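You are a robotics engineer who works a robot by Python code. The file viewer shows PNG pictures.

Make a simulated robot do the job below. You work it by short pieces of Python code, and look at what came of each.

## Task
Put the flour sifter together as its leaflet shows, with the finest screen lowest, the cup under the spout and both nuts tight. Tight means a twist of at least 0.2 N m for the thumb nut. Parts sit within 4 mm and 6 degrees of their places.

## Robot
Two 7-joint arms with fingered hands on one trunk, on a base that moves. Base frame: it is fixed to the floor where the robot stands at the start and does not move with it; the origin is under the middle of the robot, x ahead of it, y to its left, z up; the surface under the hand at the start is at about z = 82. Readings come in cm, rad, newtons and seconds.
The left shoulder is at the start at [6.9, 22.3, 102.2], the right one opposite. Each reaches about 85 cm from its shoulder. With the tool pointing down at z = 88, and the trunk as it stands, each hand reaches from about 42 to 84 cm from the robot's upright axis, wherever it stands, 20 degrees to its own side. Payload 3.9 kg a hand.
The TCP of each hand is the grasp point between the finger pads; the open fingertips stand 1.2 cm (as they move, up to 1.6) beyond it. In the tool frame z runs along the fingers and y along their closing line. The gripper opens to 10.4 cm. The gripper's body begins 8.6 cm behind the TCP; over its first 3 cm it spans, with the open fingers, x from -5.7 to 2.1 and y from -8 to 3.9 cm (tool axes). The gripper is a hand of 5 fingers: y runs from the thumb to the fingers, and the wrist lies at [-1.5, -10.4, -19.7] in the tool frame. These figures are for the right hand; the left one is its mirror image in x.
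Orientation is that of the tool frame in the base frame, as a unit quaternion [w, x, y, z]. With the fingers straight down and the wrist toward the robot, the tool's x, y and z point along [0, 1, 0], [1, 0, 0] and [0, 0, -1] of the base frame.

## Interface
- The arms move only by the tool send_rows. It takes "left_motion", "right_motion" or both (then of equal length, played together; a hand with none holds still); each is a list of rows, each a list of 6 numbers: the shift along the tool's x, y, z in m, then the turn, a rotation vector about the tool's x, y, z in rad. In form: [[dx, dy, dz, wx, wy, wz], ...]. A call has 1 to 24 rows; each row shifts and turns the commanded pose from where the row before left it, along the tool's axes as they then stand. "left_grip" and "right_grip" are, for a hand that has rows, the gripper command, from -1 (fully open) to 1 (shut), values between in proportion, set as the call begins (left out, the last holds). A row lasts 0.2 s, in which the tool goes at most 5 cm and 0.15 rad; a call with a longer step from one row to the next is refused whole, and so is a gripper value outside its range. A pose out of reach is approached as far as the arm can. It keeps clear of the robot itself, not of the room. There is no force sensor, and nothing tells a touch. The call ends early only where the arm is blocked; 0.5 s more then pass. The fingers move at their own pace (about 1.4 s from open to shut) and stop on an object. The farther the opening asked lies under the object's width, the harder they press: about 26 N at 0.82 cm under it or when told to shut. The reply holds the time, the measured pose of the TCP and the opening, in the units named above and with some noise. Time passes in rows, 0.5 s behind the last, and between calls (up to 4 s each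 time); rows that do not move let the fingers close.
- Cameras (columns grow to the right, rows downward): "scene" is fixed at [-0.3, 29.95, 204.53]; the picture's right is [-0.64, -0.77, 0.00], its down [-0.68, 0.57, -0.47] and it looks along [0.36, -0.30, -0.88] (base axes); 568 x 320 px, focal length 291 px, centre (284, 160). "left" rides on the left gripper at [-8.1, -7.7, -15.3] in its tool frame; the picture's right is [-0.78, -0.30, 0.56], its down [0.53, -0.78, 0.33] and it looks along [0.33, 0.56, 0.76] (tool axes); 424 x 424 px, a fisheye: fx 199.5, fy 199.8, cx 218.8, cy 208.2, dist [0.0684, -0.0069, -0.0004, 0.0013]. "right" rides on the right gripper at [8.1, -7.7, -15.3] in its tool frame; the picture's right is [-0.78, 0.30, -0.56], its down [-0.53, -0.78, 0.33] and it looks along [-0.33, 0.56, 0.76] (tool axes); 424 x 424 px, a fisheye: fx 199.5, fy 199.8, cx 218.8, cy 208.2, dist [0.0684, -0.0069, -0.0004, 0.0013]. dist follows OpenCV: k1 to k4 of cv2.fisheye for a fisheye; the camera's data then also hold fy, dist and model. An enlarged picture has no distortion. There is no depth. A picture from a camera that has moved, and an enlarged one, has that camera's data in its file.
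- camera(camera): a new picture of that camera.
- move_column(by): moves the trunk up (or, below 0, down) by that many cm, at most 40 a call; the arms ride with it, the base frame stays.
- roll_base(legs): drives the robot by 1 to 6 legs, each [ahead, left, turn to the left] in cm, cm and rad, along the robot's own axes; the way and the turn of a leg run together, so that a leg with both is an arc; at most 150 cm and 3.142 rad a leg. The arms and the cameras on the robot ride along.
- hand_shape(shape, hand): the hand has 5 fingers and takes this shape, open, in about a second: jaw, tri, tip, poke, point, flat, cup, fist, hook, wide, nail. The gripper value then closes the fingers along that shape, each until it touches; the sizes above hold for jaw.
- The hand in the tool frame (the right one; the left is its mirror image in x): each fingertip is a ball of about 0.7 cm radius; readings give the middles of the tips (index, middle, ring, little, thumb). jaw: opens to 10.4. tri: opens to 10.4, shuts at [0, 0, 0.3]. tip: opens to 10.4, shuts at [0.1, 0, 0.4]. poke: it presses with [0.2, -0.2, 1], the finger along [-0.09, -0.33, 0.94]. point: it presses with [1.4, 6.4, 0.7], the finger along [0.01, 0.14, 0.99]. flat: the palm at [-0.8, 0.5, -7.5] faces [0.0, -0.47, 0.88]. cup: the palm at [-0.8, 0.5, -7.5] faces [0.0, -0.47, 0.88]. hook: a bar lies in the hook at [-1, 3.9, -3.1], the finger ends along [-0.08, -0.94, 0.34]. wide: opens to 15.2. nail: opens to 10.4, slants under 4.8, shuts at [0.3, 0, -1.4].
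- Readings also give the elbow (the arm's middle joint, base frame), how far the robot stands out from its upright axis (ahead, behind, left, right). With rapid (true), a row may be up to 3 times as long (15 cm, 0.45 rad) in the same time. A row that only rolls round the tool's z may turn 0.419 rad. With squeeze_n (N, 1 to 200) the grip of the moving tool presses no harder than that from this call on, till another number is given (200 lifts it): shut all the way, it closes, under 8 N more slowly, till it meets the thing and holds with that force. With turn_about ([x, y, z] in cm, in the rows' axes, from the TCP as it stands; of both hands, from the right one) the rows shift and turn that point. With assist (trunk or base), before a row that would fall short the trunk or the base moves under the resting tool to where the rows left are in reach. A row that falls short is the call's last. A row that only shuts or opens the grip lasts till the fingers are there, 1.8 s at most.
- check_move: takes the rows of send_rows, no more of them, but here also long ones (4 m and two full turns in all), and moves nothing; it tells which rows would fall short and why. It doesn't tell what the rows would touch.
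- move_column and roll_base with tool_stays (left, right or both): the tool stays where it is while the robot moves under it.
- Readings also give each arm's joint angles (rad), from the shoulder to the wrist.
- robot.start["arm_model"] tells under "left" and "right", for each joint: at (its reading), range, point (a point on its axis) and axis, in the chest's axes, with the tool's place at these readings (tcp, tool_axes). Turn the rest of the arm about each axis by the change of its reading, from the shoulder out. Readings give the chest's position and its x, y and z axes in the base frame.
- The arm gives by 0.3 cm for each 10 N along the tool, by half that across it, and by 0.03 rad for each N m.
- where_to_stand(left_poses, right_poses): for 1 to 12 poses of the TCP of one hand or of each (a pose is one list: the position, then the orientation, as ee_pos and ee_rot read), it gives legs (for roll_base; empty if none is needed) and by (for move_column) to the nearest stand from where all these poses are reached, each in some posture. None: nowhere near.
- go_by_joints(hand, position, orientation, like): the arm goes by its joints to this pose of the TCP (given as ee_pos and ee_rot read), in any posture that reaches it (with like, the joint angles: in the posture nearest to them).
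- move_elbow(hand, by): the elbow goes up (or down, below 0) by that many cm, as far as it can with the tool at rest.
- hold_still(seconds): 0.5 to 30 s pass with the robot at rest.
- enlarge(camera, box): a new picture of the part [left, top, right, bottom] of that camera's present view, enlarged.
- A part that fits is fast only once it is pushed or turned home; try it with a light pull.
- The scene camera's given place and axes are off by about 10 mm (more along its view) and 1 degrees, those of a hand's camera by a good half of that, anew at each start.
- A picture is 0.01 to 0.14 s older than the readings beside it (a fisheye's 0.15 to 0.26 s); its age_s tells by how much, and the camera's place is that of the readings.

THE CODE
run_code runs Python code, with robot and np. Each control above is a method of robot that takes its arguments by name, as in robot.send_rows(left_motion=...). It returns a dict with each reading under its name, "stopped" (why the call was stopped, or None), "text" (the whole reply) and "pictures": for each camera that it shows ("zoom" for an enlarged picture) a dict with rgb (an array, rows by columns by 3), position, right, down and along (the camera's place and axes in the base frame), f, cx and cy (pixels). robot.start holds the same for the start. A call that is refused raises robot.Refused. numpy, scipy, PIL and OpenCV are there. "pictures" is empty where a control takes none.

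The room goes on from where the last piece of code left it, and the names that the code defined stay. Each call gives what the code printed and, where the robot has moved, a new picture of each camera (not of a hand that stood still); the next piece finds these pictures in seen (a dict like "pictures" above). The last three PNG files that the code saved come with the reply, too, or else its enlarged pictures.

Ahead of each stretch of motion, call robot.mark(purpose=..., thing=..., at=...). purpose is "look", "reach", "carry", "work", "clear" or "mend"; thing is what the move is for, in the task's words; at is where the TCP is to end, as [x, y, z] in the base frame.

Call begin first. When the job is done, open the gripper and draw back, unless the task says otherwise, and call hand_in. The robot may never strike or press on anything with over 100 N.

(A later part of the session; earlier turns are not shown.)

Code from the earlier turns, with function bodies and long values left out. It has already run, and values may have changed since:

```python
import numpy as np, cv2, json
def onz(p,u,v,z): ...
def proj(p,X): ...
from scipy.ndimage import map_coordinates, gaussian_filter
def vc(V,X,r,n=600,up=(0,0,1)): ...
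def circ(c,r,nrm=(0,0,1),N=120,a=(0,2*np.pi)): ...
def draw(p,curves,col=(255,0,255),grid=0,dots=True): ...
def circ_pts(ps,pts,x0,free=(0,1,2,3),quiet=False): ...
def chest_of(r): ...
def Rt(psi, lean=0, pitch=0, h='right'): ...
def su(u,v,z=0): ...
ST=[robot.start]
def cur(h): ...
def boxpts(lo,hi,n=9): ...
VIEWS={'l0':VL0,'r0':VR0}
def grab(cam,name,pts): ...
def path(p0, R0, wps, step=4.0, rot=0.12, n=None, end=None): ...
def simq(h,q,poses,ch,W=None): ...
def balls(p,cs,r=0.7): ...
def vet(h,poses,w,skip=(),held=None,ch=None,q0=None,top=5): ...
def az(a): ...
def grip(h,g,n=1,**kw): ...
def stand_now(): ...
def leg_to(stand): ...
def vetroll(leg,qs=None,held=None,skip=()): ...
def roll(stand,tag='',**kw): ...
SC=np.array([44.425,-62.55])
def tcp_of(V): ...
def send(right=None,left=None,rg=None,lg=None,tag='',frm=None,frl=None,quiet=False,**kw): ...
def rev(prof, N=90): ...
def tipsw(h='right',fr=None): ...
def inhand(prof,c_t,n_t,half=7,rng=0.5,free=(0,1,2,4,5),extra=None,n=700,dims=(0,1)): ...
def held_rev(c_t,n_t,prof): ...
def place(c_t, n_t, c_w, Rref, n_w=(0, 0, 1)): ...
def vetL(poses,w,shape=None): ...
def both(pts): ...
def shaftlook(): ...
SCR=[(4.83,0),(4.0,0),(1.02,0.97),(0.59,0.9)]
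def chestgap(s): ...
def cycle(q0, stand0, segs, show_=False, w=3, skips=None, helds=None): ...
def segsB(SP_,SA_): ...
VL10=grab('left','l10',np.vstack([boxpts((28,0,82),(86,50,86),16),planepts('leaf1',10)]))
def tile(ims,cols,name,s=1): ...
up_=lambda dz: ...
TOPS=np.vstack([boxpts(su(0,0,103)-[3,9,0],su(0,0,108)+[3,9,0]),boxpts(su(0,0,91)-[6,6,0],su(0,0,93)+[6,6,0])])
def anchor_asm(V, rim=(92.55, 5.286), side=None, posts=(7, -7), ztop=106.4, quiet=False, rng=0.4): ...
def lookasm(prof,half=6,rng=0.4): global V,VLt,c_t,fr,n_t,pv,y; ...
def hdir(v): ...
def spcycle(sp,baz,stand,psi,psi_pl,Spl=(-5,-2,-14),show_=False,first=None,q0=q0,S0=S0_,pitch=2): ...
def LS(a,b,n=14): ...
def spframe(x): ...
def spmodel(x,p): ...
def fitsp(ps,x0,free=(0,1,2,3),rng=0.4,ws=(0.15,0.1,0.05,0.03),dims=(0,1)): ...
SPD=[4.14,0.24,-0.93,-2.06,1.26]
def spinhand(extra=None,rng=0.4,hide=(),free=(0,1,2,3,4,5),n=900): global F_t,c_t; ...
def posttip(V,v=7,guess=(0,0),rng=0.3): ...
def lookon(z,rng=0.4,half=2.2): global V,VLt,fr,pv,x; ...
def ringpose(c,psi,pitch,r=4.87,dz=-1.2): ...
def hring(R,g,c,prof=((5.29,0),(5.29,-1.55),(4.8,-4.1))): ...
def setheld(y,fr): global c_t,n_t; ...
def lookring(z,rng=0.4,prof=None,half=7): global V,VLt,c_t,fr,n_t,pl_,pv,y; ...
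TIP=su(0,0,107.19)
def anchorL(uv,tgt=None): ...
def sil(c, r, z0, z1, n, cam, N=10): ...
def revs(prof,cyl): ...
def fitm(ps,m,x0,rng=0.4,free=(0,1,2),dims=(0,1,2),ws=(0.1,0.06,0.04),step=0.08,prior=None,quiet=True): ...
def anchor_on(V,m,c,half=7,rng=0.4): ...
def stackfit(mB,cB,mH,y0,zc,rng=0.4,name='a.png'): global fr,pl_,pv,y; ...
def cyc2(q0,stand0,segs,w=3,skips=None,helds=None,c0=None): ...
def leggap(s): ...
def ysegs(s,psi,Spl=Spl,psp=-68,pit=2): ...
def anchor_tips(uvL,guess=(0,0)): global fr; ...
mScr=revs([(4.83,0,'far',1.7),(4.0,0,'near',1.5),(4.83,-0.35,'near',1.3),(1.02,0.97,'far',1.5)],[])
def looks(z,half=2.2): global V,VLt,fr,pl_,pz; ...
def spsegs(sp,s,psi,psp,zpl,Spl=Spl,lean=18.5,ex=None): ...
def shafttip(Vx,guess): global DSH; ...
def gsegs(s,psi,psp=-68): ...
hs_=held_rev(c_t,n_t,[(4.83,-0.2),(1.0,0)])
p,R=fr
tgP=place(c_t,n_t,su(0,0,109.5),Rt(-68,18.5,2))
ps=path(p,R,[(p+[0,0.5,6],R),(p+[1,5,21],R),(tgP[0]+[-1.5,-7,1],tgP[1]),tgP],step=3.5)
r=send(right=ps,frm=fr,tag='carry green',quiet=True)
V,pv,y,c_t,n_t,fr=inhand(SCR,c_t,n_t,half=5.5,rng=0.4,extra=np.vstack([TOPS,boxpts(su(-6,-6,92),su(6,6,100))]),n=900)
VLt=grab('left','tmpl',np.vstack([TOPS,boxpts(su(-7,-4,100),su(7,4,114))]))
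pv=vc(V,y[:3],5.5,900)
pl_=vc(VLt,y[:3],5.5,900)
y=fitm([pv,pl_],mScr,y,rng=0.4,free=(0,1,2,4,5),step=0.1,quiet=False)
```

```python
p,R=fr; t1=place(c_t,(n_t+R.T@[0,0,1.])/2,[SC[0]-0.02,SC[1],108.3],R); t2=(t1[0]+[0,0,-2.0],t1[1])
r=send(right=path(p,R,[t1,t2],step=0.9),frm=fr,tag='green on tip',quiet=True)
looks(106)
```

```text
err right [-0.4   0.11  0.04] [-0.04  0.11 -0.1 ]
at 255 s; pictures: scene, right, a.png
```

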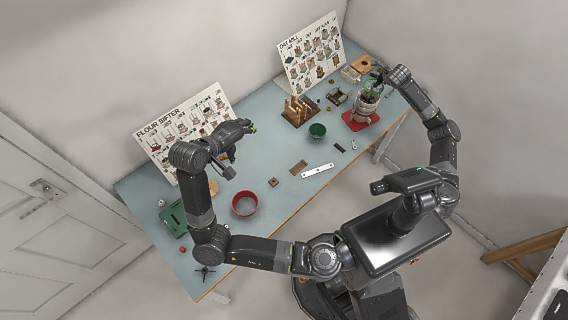

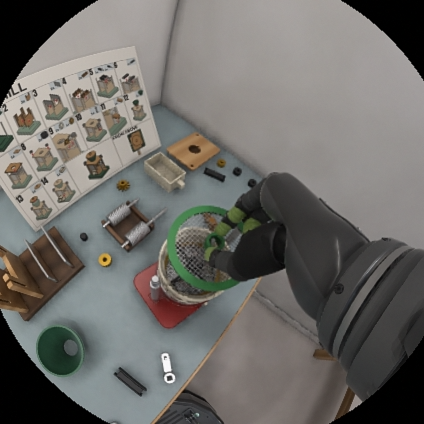

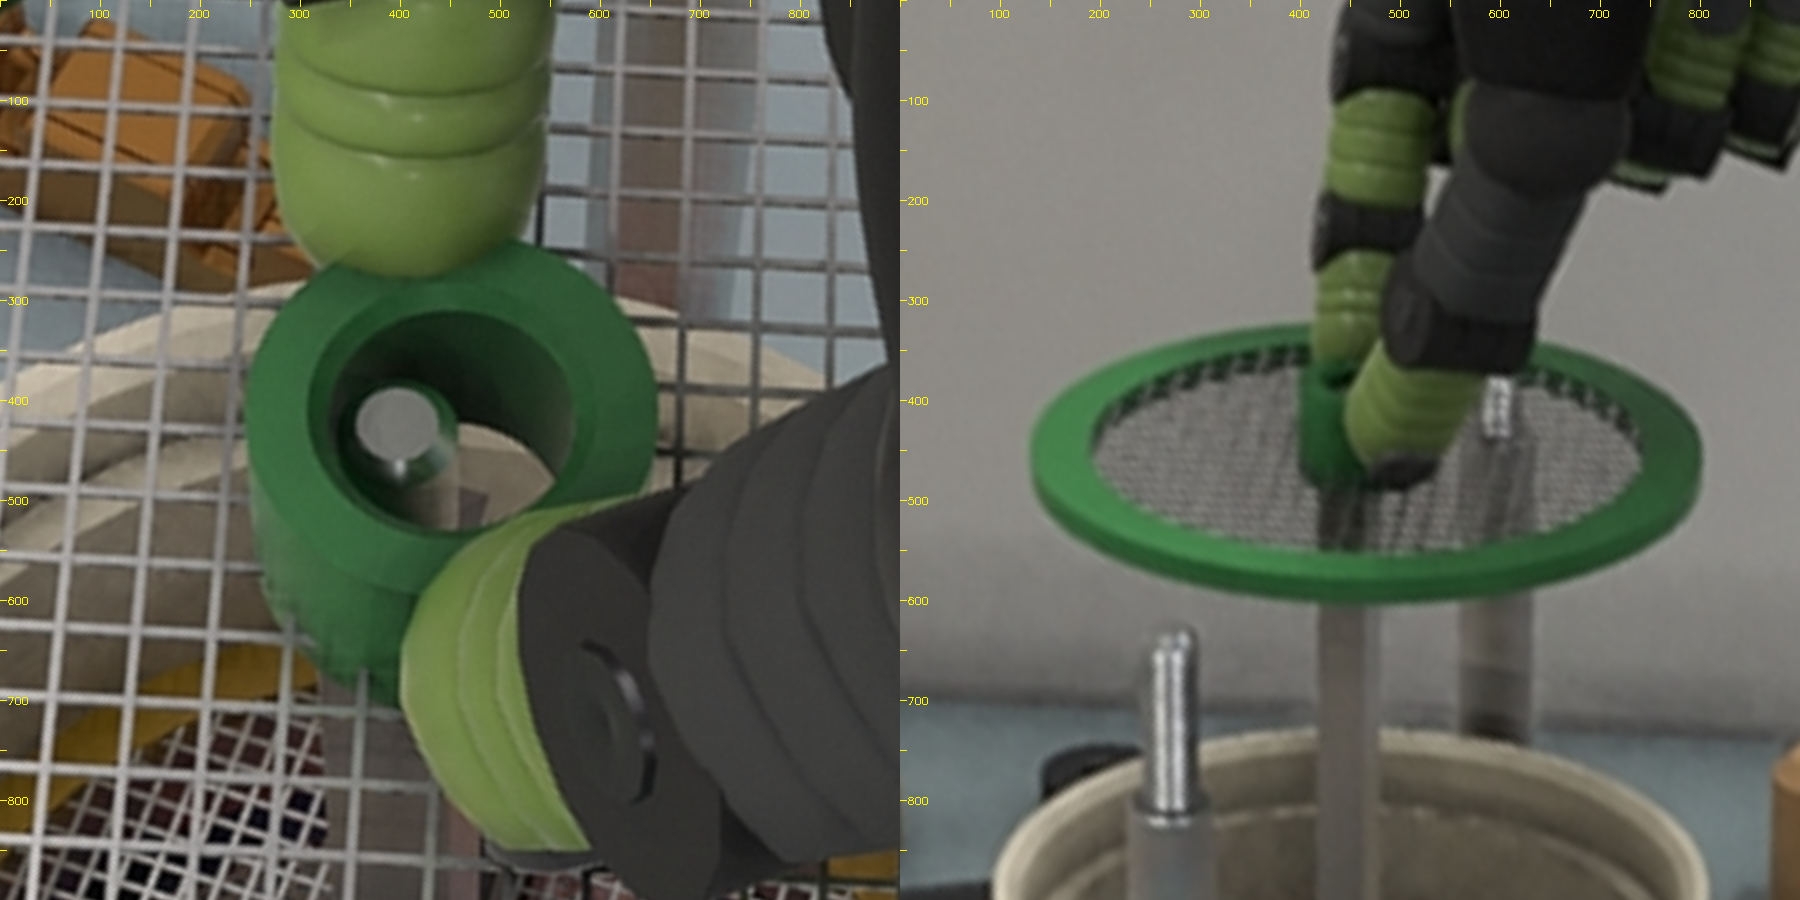

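```python
p,R=fr; d=np.array([0.21,-0.03,0])
ps=[(p+d+[0,0,-z_],R) for z_ in (0.05,0.4,1.1,2.2,3.6,4.9,5.8,6.3)]; vet('right',ps,2,held=hs_,skip=('shaft',))
r=send(right=ps,frm=fr,tag='slide green',quiet=True)
V,VLt,fr=both(np.vstack([TOPS,boxpts(su(-7,-7,94),su(7,7,103))]))
pv=vc(V,su(0,0,99.2),6.2,1100); pl_=vc(VLt,su(0,0,99.2),6.5,800)
tile([draw(p_,[],grid=50) for p_ in (pv,pl_)],2,'a.png')
```

```text
rows 8 margin 0.28 (row 0 j6) dq 0.03 q [1.17, 0.89, -0.77, 1.62, 0.63, -1.61, 1.44] sw 61 elb [6.0, -61.0, 107.0] [(0.3, 'ring1', 'held', 7), (1.4, 'postL', 'held', 0), (1.8, 'postR', 'held', 0), (2.5, 'sp1', 'held', 7), (6.9, 'funnel', 'held', 7)]
  err right [ 0.04  0.03 -0.1 ] [-0.    0.03 -0.05]
at 257 s; pictures: scene, right, a.png
```

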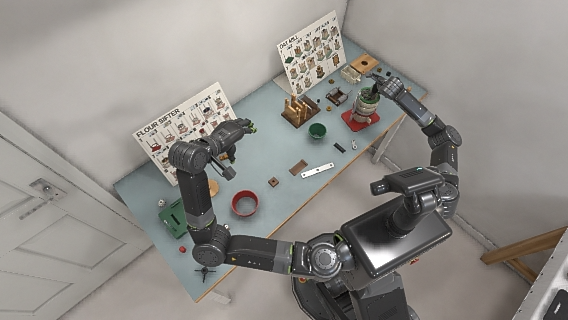

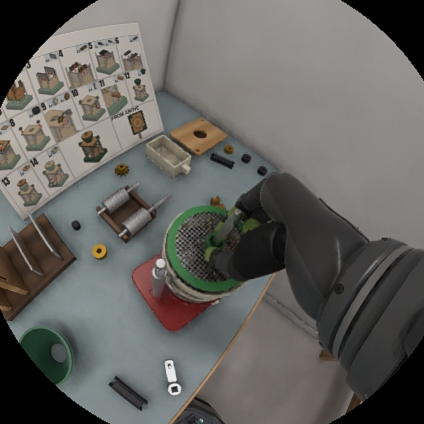

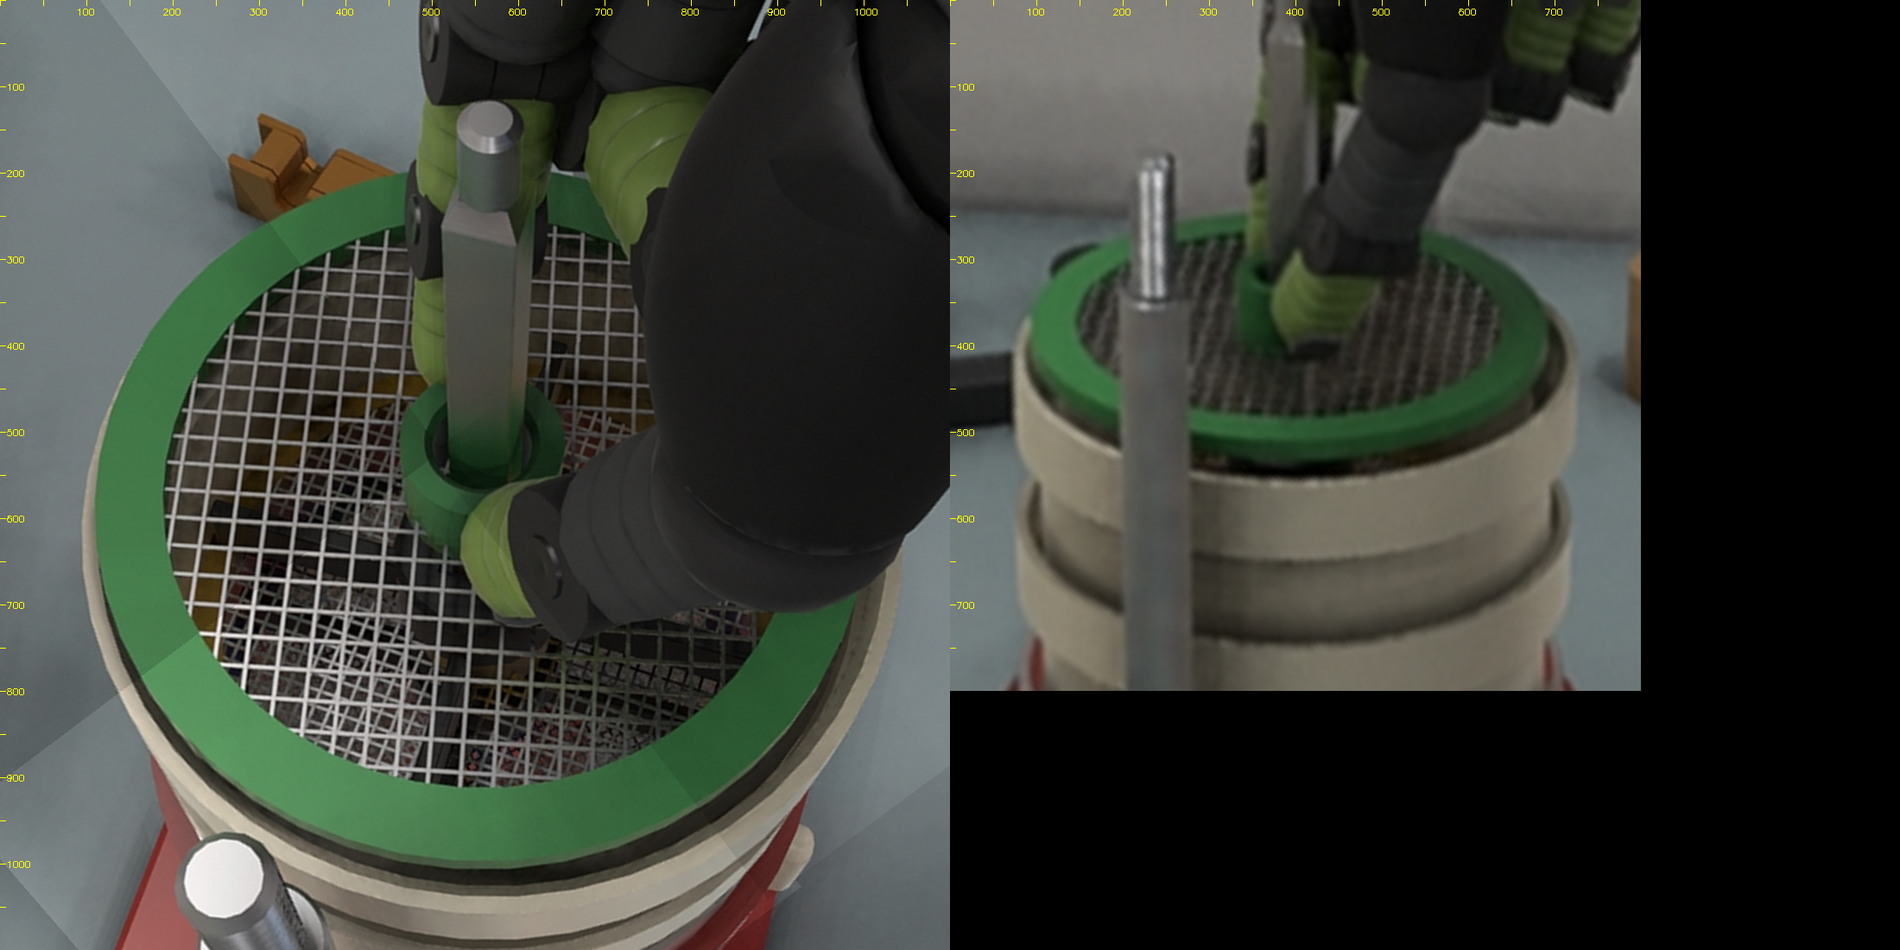

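```python
k_=2200/1900; S_=lambda l:[(u*k_,v*k_) for u,v in l]
xr_=circ_pts([pv],[S_([(83,540),(88,470),(120,385),(110,672),(165,780),(340,890),(480,912),(620,890),(760,805),(850,700),(900,560)])],[SC[0],SC[1],99.2,5.29],free=(0,1,2))
for h_ in (0.5,0.6,0.7):
    xs_=circ_pts([pv],[S_([(96,520),(120,400),(230,250),(380,176),(140,680),(300,820),(480,861),(660,815),(790,710),(853,600)])],[SC[0],SC[1],xr_[2]+h_,4.83],free=(0,1,3)); print(h_,np.round(xs_[:2]-xr_[:2],2))
```

```text
circ [ 44.25 -62.27  98.97   5.29] rms 0.058
circ [ 44.35 -62.38  99.47   4.91] rms 0.031
0.5 [ 0.11 -0.11]
circ [ 44.35 -62.33  99.57   4.89] rms 0.031
0.6 [ 0.1  -0.06]
circ [ 44.34 -62.28  99.67   4.86] rms 0.031
0.7 [ 0.1  -0.01]
at 257 s; pictures: none, as the robot has not moved
```

```python
p,R=fr; d=np.array([-0.1,0.04,0])
r=send(right=[(p+d+[0,0,-z_],R) for z_ in (0.08,0.4,0.8,1.1)],frm=fr,tag='green in',quiet=True)
V,VLt,fr=both(np.vstack([TOPS,boxpts(su(-7,-7,94),su(7,7,103))]))
tile([draw(vc(W_,su(0,0,99),6.5,900),[],grid=50) for W_ in (V,VLt)],2,'a.png')
```

```text
err right [-0.12 -0.13 -0.09] [ 0.03 -0.04 -0.08]
at 258 s; pictures: scene, right, a.png
```

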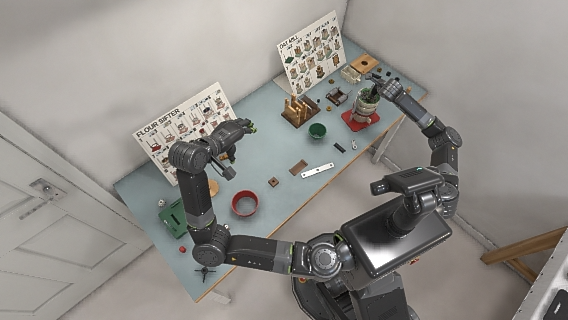

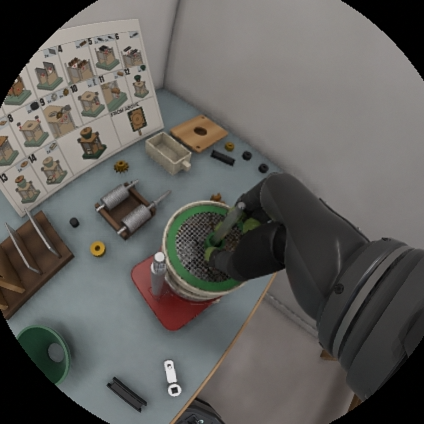

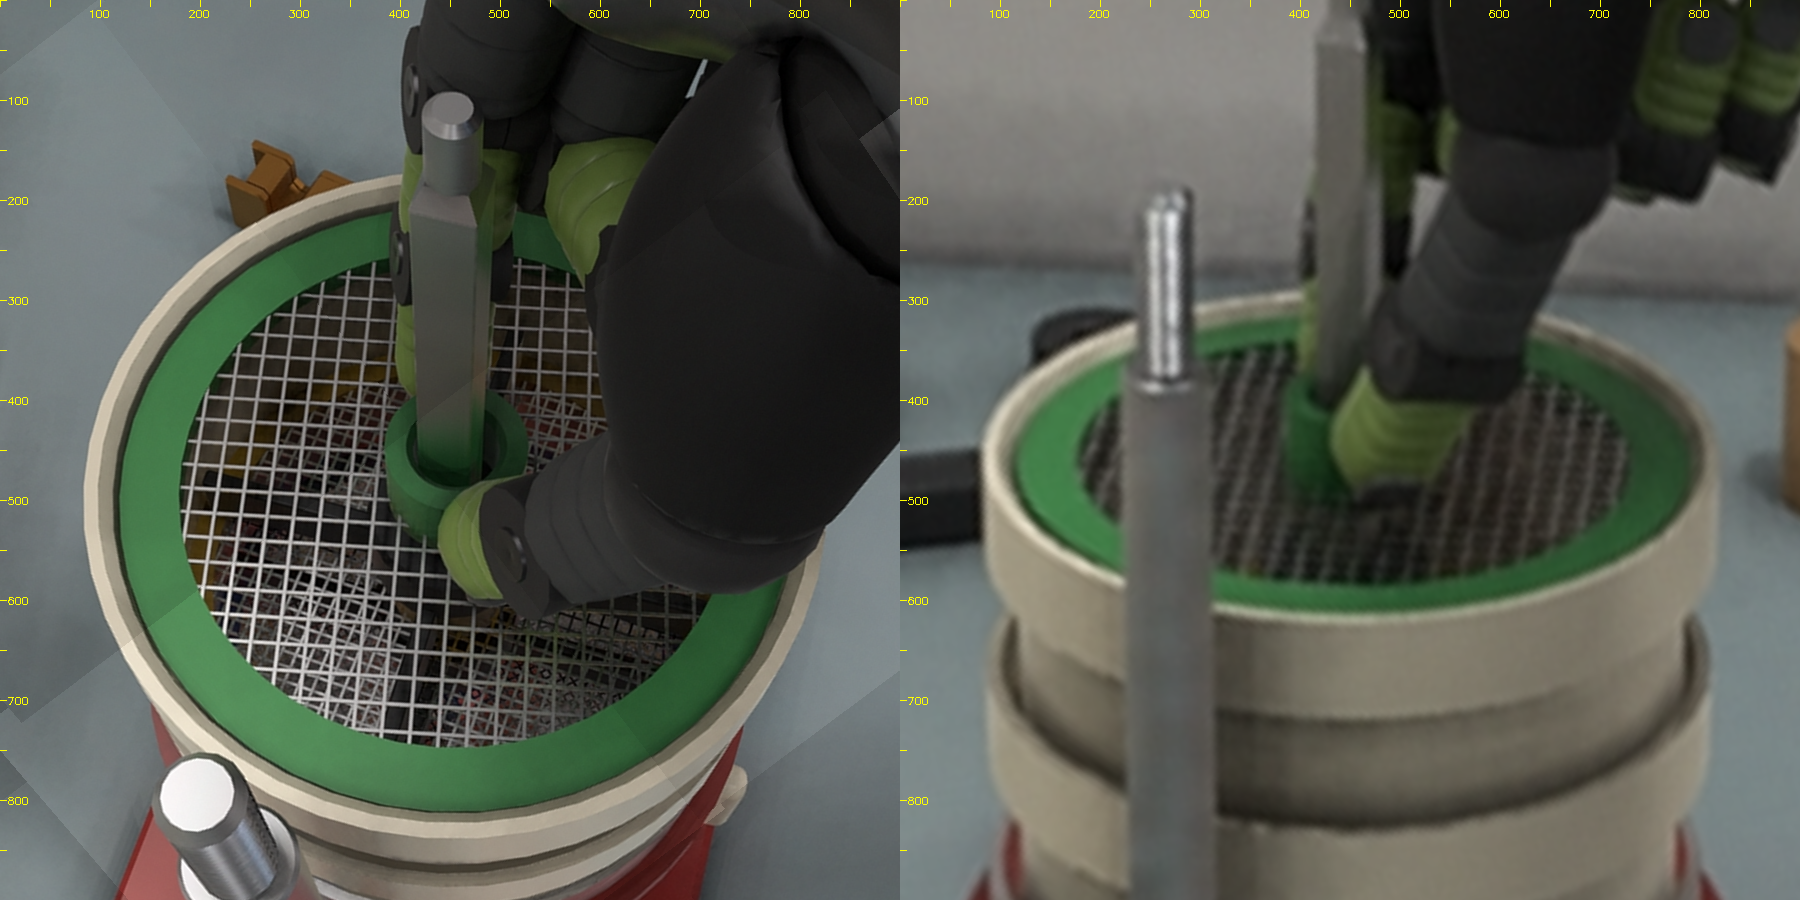

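```python
p,R=fr
r=send(right=[(p+[0,0,-0.3],R)],frm=fr,tag='green seat',quiet=True)
p,R=cur('right')
robot.mark(purpose='clear',thing='green screen',at=[float(v) for v in p+[-1,4,12]])
grip('right',0.27)
V,VLt,fr=both(np.vstack([TOPS,boxpts(su(-7,-7,94),su(7,7,103))]))
tile([draw(vc(W_,su(0,0,99),6.5,900),[],grid=50) for W_ in (V,VLt)],2,'a.png')
def findsp(W_,c,rng=1.0):
    p_=vc(W_,c,6,600); best=None; gi=gaussian_filter(p_['rgb'].mean(2),6)
    for dx in np.arange(-rng,rng+.01,0.25):
      for dy in np.arange(-rng,rng+.01,0.25):
        for a_ in range(0,90,5):
            P=np.array([c+[dx,dy,-1.5]+az(a_+90*k)*r_ for k in range(4) for r_ in (2,3,3.9)]); uv=np.clip(np.round(proj(p_,P)).astype(int),0,599); s=gi[uv[:,1],uv[:,0]].mean()
            if best is None or s<best[0]: best=(s,np.array(list(c+[dx,dy,0])+[np.radians(a_),0,0]+SPD))
    xB=fitsp([p_],best[1],rng=0.2,free=(0,1,3)); print(np.degrees(xB[3])); return xB,draw(p_,[a for a,b in spmodel(xB,p_)])
xC,im1=findsp(VL10,np.array([32.0,41.3,83.9])); xC2,im2=findsp(VIEWS['l23'],np.array([32.0,41.3,83.9]))
tile([im1,im2],2,'b.png')
```

```text
err right [-0.2  -0.08  0.04] [ 0.02 -0.11 -0.11]
grip t 259.9 None w 3.94 [[0.06, 2.63, 0.5], [-0.86, -0.39, -4.75], [-2.39, -0.67, -5.62], [-3.69, -0.78, -6.35], [0.09, -2.94, 0.27]]
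fit [31.817 41.498 83.9    0.792  0.     0.     4.14   0.24  -0.93  -2.06
  1.26 ] med 0.018 inl 0.62
45.366865778455804
fit [31.92  41.131 83.9    0.869  0.     0.     4.14   0.24  -0.93  -2.06
  1.26 ] med 0.023 inl 0.59
49.777051129549335
at 260 s; pictures: scene, right, a.png, b.png
```

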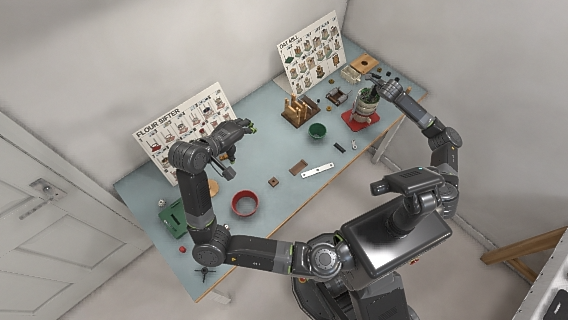

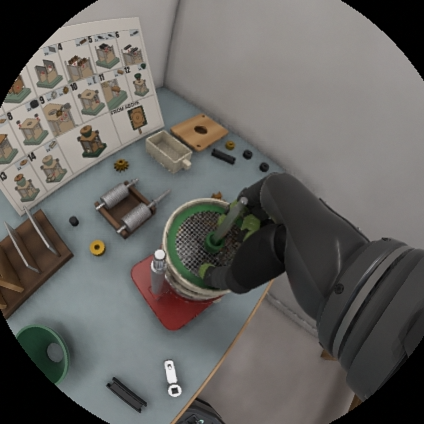

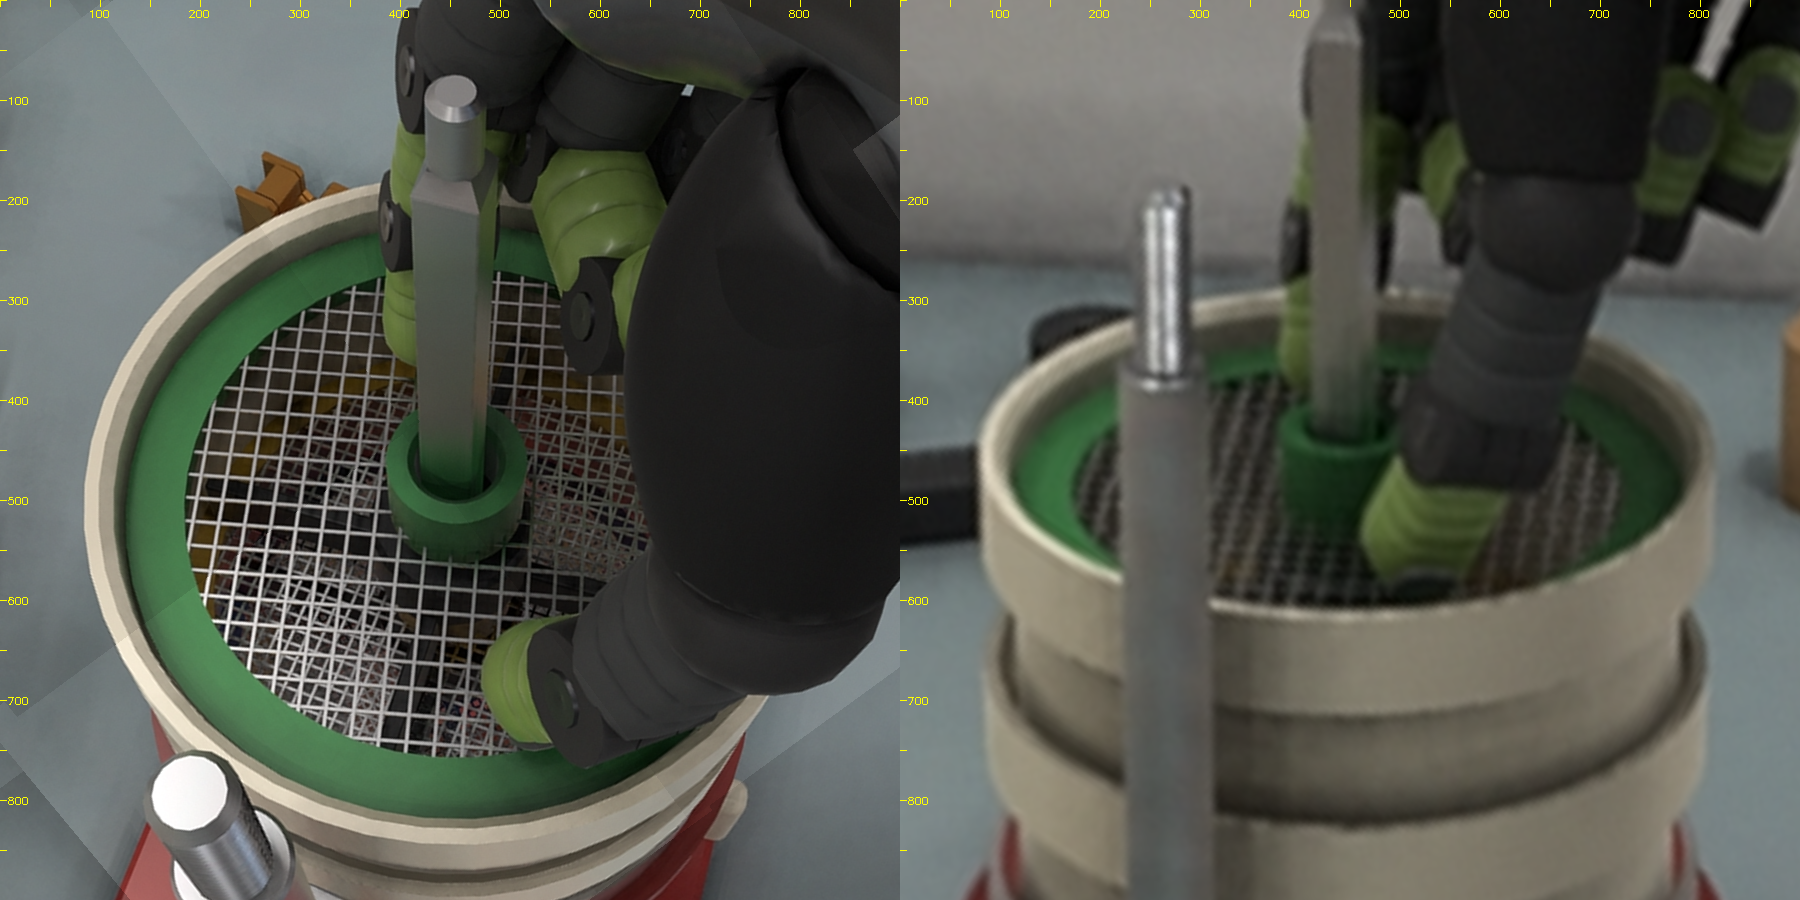

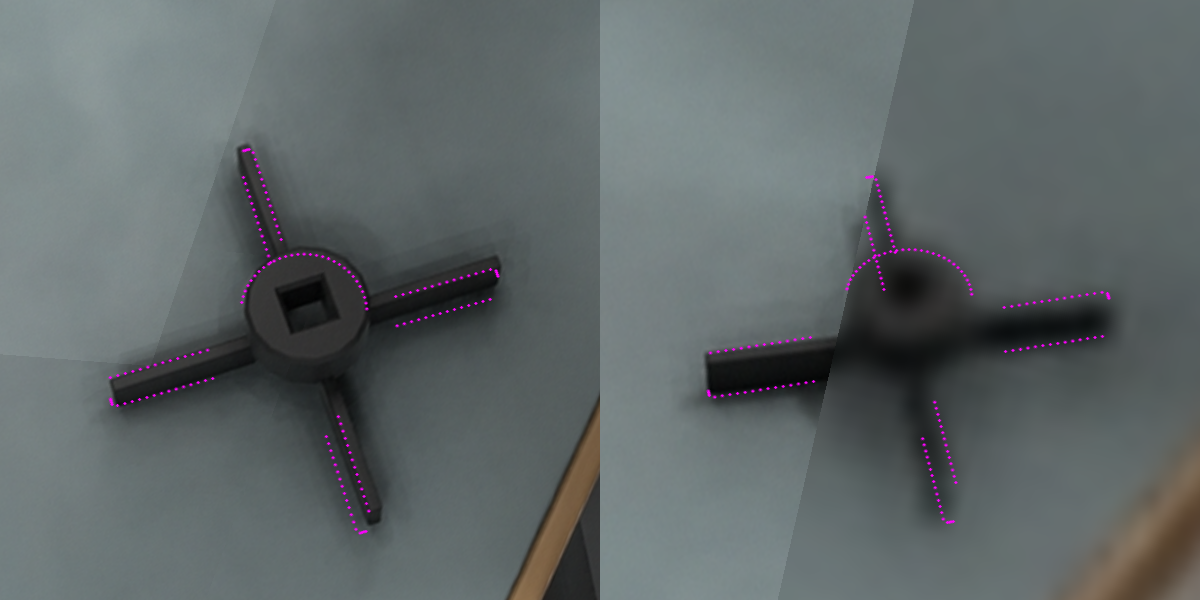

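```python
spC=np.array([31.8,41.3,83.9])
p,R=cur('right'); q0=np.array(ST[0]['right_joint angles']); S0_=stand_now()
exitw=[(p+[-0.6,0,3],R),(p+[-2,0,9],R),(p+[-1,5,11.5],Rt(-60,18.5,5))]
def spsegs(sp,s,psi,psp,zpl,Spl=Spl,lean=18.5,ex=None):
    Rg=Rt(psi,lean,2); g=np.array([sp[0],sp[1],83.55]); Rpl=Rt(psp,lean,2); o=az(s[2]-40)
    return [('move',ex or exitw),('roll',s),('move',[(g+o*3+[0,0,12],Rt(psi,lean,4)),(g+[0,0,5],Rg),(g,Rg)]),
          ('for',(Spl,[(g+[0,0,5],Rg),(g+o*4+[0,0,13],Rt(psi,lean,2)),(su(-1,0,111.5),Rpl)],2)),('roll',Spl),('move',[(su(0,0,110),Rpl),(su(0,0,zpl),Rpl)])]
out=[]
for hd in (25,35,45,55,65):
  for sy in (0,8,16,24,32):
    for sx in (-22,-16,-10,-4):
      s=(sx,sy,hd)
      for psi in (-8.5,81.5):
        m,wc,n,q=cyc2(q0,S0_,spsegs(spC,s,psi,-66.5,100.2),skips={0:'all',5:'all'})
        if m>0.12: out.append((round(np.hypot(sx+5,sy+2)+0.35*abs(hd+14)),s,psi,m,wc,n))
out.sort(key=lambda t:t[0])
for t in out[:20]: print(t)
```

```text
(16, (-4, 0, 25), 81.5, np.float64(0.21), (5.1, 'knob', 'little', 2), 61)
(19, (-4, 0, 35), 81.5, np.float64(0.21), (5.1, 'knob', 'little', 2), 54)
(23, (-10, 0, 35), 81.5, np.float64(0.21), (5.1, 'knob', 'little', 2), 53)
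(23, (-4, 0, 45), 81.5, np.float64(0.21), (5.1, 'knob', 'little', 2), 50)
(24, (-4, 8, 25), 81.5, np.float64(0.21), (5.1, 'knob', 'little', 2), 57)
(25, (-10, 8, 25), 81.5, np.float64(0.21), (5.1, 'knob', 'little', 2), 55)
(26, (-10, 0, 45), 81.5, np.float64(0.21), (5.1, 'knob', 'little', 2), 48)
(26, (-4, 0, 55), 81.5, np.float64(0.21), (5.1, 'knob', 'little', 2), 44)
(27, (-4, 8, 35), 81.5, np.float64(0.21), (5.1, 'knob', 'little', 2), 51)
(28, (-16, 0, 35), -8.5, np.float64(0.17), (8.7, 'knob', 'index', 2), 51)
(28, (-10, 8, 35), 81.5, np.float64(0.21), (5.1, 'knob', 'little', 2), 50)
(29, (-16, 8, 25), -8.5, np.float64(0.13), (8.7, 'knob', 'index', 2), 53)
(29, (-16, 8, 25), 81.5, np.float64(0.21), (5.1, 'knob', 'little', 2), 55)
(30, (-10, 0, 55), 81.5, np.float64(0.21), (5.1, 'knob', 'little', 2), 44)
(30, (-4, 0, 65), 81.5, np.float64(0.21), (5.1, 'knob', 'little', 2), 42)
(31, (-4, 8, 45), 81.5, np.float64(0.21), (5.1, 'knob', 'little', 2), 48)
(32, (-10, 16, 25), 81.5, np.float64(0.21), (5.1, 'knob', 'little', 2), 54)
(32, (-4, 16, 25), 81.5, np.float64(0.21), (5.1, 'knob', 'little', 2), 54)
(32, (-16, 8, 35), -8.5, np.float64(0.14), (8.7, 'knob', 'index', 2), 46)
(32, (-16, 8, 35), 81.5, np.float64(0.21), (5.1, 'knob', 'little', 2), 50)
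at 260 s; pictures: none, as the robot has not moved
```

```python
for s in ((-5,4,52),(-6,10,45)):
    print(s); cycle(q0,S0_,spsegs(spC,s,81.5,-66.5,100.2),show_=True,w=4); vetroll(leg_to(s),{'right':simq('right',q0,path(p,R,exitw),chest_of(ST[0]))[-1]})
```

```text
(-5, 4, 52)
  rows 6 margin 0.21 (row 5 j6) dq 0.08 q [1.35, 0.85, -0.75, 1.72, 0.71, -1.8, 1.36] sw 57 elb [8.0, -61.0, 111.0] [(0.7, 'shaft', 'index', 0), (1.3, 'ring1', 'thumb', 0), (1.9, 'postR', 'index', 0), (3.3, 'sp1', 'index', 0), (3.7, 'postL', 'thumb', 0)]
  rows 17 margin 0.22 (row 0 j6) dq 0.12 q [0.87, 0.57, -0.94, 1.63, 1.03, -1.0, 0.39] sw 59 elb [40.0, -1.0, 97.0] [(0.4, 'table', 'thumb', 16), (5.1, 'knob', 'little', 16), (6.3, 'hopper', 'fore', 16), (8.3, 'oatp2', 'little', 9), (11.3, 'oatbase', 'little', 16)]
  rows 18 margin 0.42 (row 15 j6) dq 0.11 q [1.43, 0.9, -0.75, 1.3, 0.73, -1.58, 1.12] sw 54 elb [47.0, -6.0, 113.0] [(1.8, 'table', 'thumb', 0), (5.6, 'knob', 'little', 0), (6.7, 'hopper', 'elbow', 0), (7.1, 'oatp2', 'little', 6), (11.8, 'oatbase', 'little', 0)]
  rows 5 margin 0.45 (row 0 j6) dq 0.08 q [1.18, 0.94, -0.78, 1.35, 0.7, -1.37, 1.24] sw 62 elb [4.0, -53.0, 108.0] [(0.4, 'shaft', 'middle', 2), (1.1, 'ring1', 'thumb', 4), (1.3, 'postR', 'ring', 3), (2.3, 'sp1', 'thumb', 4), (3.4, 'postL', 'thumb', 3)]
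  roll [4.63, 14.51, 1.16] chest gap 9.8 [(4.4, 'shaft', 'right', 'index', 0), (4.9, 'postL', 'right', 'index', 1), (10.1, 'postR', 'right', 'index', 0), (11.6, 'ring1', 'right', 'thumb', 0)]
(-6, 10, 45)
  rows 6 margin 0.21 (row 5 j6) dq 0.08 q [1.35, 0.85, -0.75, 1.72, 0.71, -1.8, 1.36] sw 57 elb [8.0, -61.0, 111.0] [(0.7, 'shaft', 'index', 0), (1.3, 'ring1', 'thumb', 0), (1.9, 'postR', 'index', 0), (3.3, 'sp1', 'index', 0), (3.7, 'postL', 'thumb', 0)]
  rows 18 margin 0.22 (row 0 j6) dq 0.12 q [0.85, 0.58, -0.94, 1.69, 1.09, -1.02, 0.31] sw 58 elb [38.0, -1.0, 97.0] [(0.4, 'table', 'thumb', 17), (5.1, 'knob', 'little', 17), (6.1, 'hopper', 'fore', 17), (8.1, 'oatp2', 'little', 10), (11.3, 'oatbase', 'little', 17)]
  rows 19 margin 0.41 (row 16 j6) dq 0.11 q [1.42, 0.9, -0.75, 1.3, 0.73, -1.58, 1.12] sw 54 elb [44.0, -7.0, 113.0] [(1.8, 'table', 'thumb', 0), (5.6, 'knob', 'little', 0), (6.8, 'hopper', 'elbow', 0), (6.9, 'oatp2', 'little', 6), (11.6, 'oatp1', 'index', 13)]
  rows 5 margin 0.45 (row 0 j6) dq 0.08 q [1.18, 0.94, -0.77, 1.35, 0.7, -1.37, 1.24] sw 62 elb [4.0, -53.0, 108.0] [(0.4, 'shaft', 'middle', 2), (1.1, 'ring1', 'thumb', 4), (1.3, 'postR', 'ring', 3), (2.3, 'sp1', 'thumb', 4), (3.4, 'postL', 'thumb', 3)]
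  roll [4.35, 20.92, 1.03] chest gap 10.6 [(4.4, 'shaft', 'right', 'index', 0), (4.8, 'postL', 'right', 'index', 1), (10.1, 'postR', 'right', 'index', 0), (11.6, 'ring1', 'right', 'thumb', 0)]
at 260 s; pictures: none, as the robot has not moved
```

```python
S_c=(-5,6,50)
ps=path(p,R,exitw); r=send(right=ps,frm=(p,R),tag='exit',quiet=True)
Vx=grab('right','r36',np.vstack([TOPS,boxpts(su(-7,-7,94),su(7,7,100))]))
Rg=Rt(81.5,18.5,2); g=np.array([spC[0],spC[1],83.55])
robot.mark(purpose='reach',thing='third sweeper',at=[float(v) for v in g])
vetroll(leg_to(S_c)); roll(S_c)
Va=grab('right','r37',boxpts([30,0,82],[50,48,87],12))
p,R=cur('right'); ps=path(p,R,[(g+az(10)*3+[0,-3,14],Rt(72,18.5,4)),(g+[0,0,4],Rg)]); q=vet('right',ps,4); vetL(ps,4)
r=send(right=ps,frm=(p,R),tag='hover spC',quiet=True)
Vb=grab('right','r38',boxpts(spC-[5,5,2],spC+[5,5,7])); fr=tcp_of(Vb); pb=vc(Vb,spC,5,800)
x=fitsp([pb],list(spC)+[np.radians(47.5),0,0]+SPD,free=(0,1,2,3),rng=0.8); print(fr[0],np.degrees(x[3]))
pz=vc(Vx,su(0,0,106.5),1.5,800)
tile([draw(pb,[a for a,b in spmodel(x,pb)]),vc(Vx,su(0,0,99),7,800),draw(pz,[],grid=50)],3,'a.png')
```

```text
err right [ 0.09  0.09 -0.37] [-0.12 -0.23 -0.32]
  roll [5.01, 16.54, 1.12] chest gap 9.7 [(4.5, 'shaft', 'right', 'index', 0), (4.8, 'postL', 'right', 'index', 1), (10.4, 'postR', 'right', 'index', 0), (11.5, 'ring1', 'right', 'index', 0)]
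t 265.5 stopped None base [-5.09, 5.98, 0.876] chest [-6.01, 4.86, 115.95]
  stand [-5.09  5.98 50.19] right [57.55, 28.44, 111.37] w 3.73
  rows 15 margin 0.21 (row 0 j6) dq 0.12 q [0.92, 0.6, -0.92, 1.72, 1.08, -1.08, 0.42] sw 59 elb [41.0, -0.0, 99.0] [(4.4, 'table', 'thumb', 14), (7.0, 'knob', 'little', 14), (7.2, 'hopper', 'elbow', 14), (10.4, 'oatp2', 'little', 10), (12.8, 'oatbase', 'little', 14)]
  to left hand 35.1 at row 9
  err right [-0.08 -0.02  0.16] [-0.01 -0.   -0.01]
fit [31.957 41.486 83.903  0.827  0.     0.     4.14   0.24  -0.93  -2.06
  1.26 ] med 0.004 inl 0.92
[31.97909618 41.4245174  87.81795511] 47.405151176261356
at 269 s; pictures: scene, right, left, a.png
```

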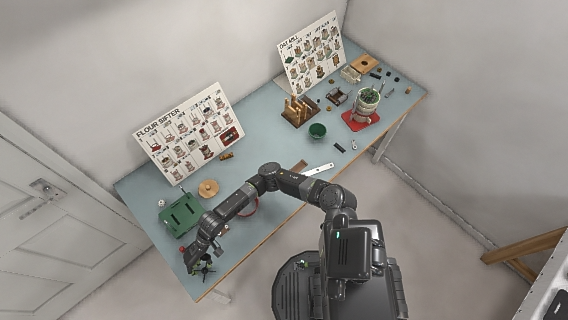

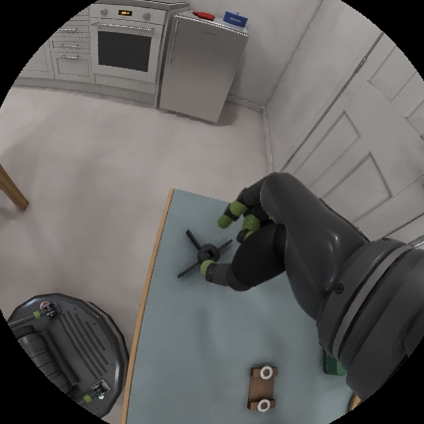

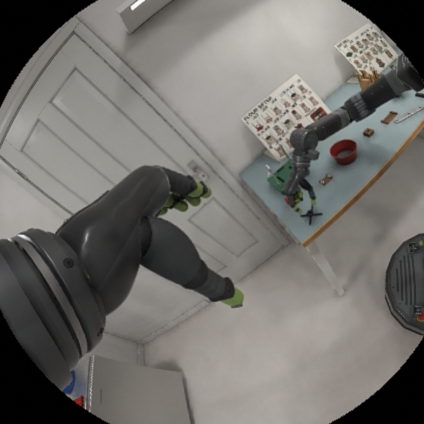

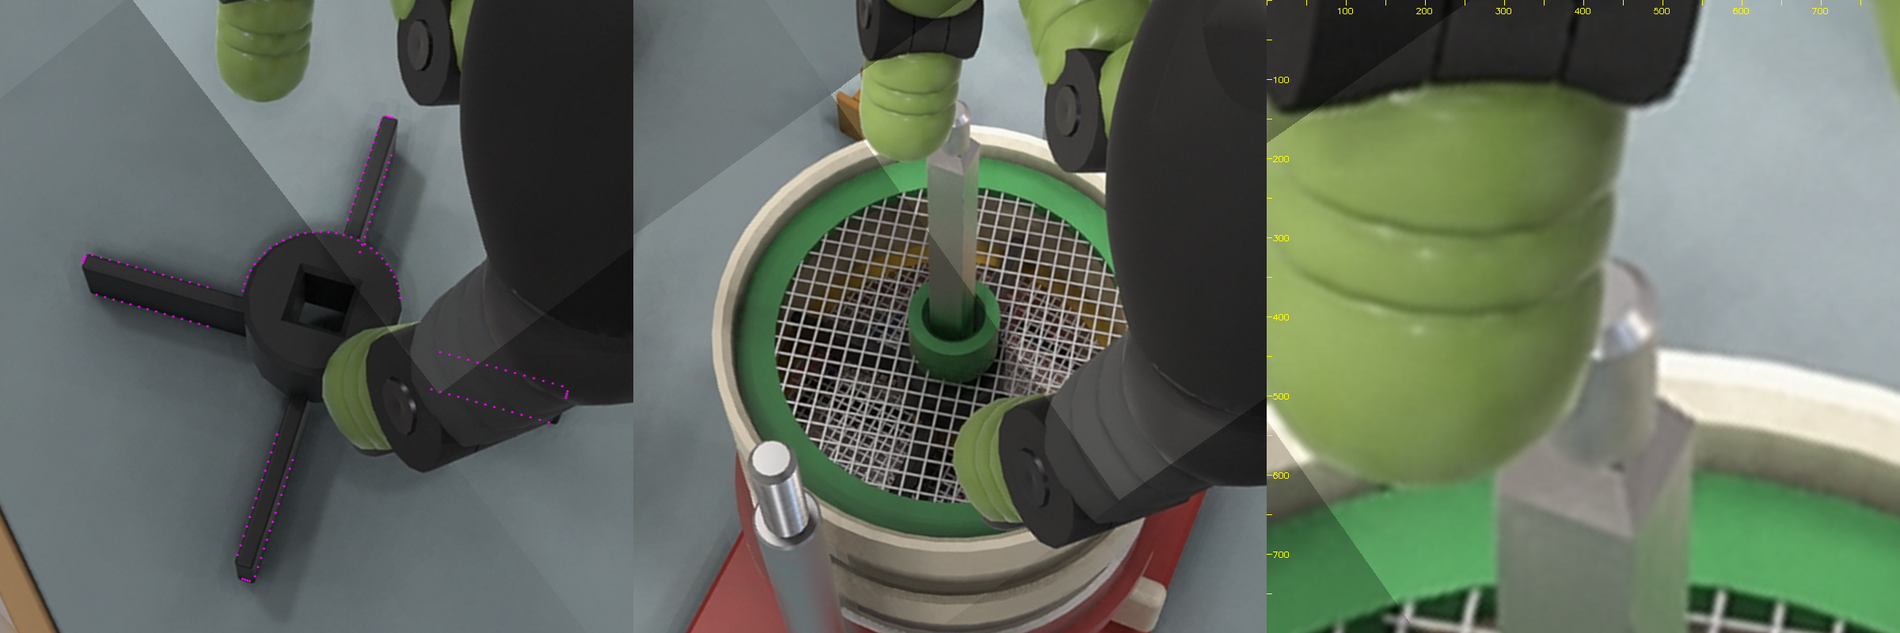

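```python
print('leg foot',np.round(onz(Vb.tiles()[-1],24,208,0)))
cs=np.array([onz(pz,u,v,105.9) for u,v in ((292,620),(460,680),(538,535))])
for a,b in ((0,1),(1,2),(0,2)): d=cs[b]-cs[a]; print(np.round(np.linalg.norm(d),3),np.round(np.degrees(np.arctan2(d[1],d[0])),1))
spC=x[:3].copy(); ps_=81.5; g=spC+az(ps_)*0.05-az(ps_+90)*0.08+[0,0,-0.36]
r=send(right=path(*fr,[(g,Rg)],step=1.3),frm=fr,tag='down spC',quiet=True)
Vb=grab('right','r39',np.vstack([boxpts(spC-[5,5,2],spC+[5,5,3]),boxpts([38,20,82],[46,47,86])])); fr=tcp_of(Vb); pb=vc(Vb,spC,5,900)
x=fitsp([pb],x,free=(0,1,2,3)); T=tipsw(fr=fr); print('hub top in tool',np.round((x[:3]-fr[0])@fr[1],2),'tips rel hub top',np.round(T[0]-x[:3],2),np.round(T[4]-x[:3],2))
tile([draw(pb,[a for a,b in spmodel(x,pb)]+balls(pb,[T[i] for i in (0,4)])),draw(vc(Vb,np.array([41.3,26.8,83.5]),4,900),[],grid=50)],2,'a.png')
```

```text
leg foot [-69.  66.  -0.]
0.688 170.4
0.727 -100.7
1.01 -143.6
  err right [-0.33 -0.21 -0.25] [-0.01 -0.   -0.01]
fit [31.95  41.303 83.882  0.825  0.     0.     4.14   0.24  -0.93  -2.06
  1.26 ] med 0.004 inl 0.94
hub top in tool [ 0.14 -0.08 -0.44] tips rel hub top [ 0.22  2.74 -0.82] [-0.47 -2.54 -0.82]
at 271 s; pictures: scene, right, a.png
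```

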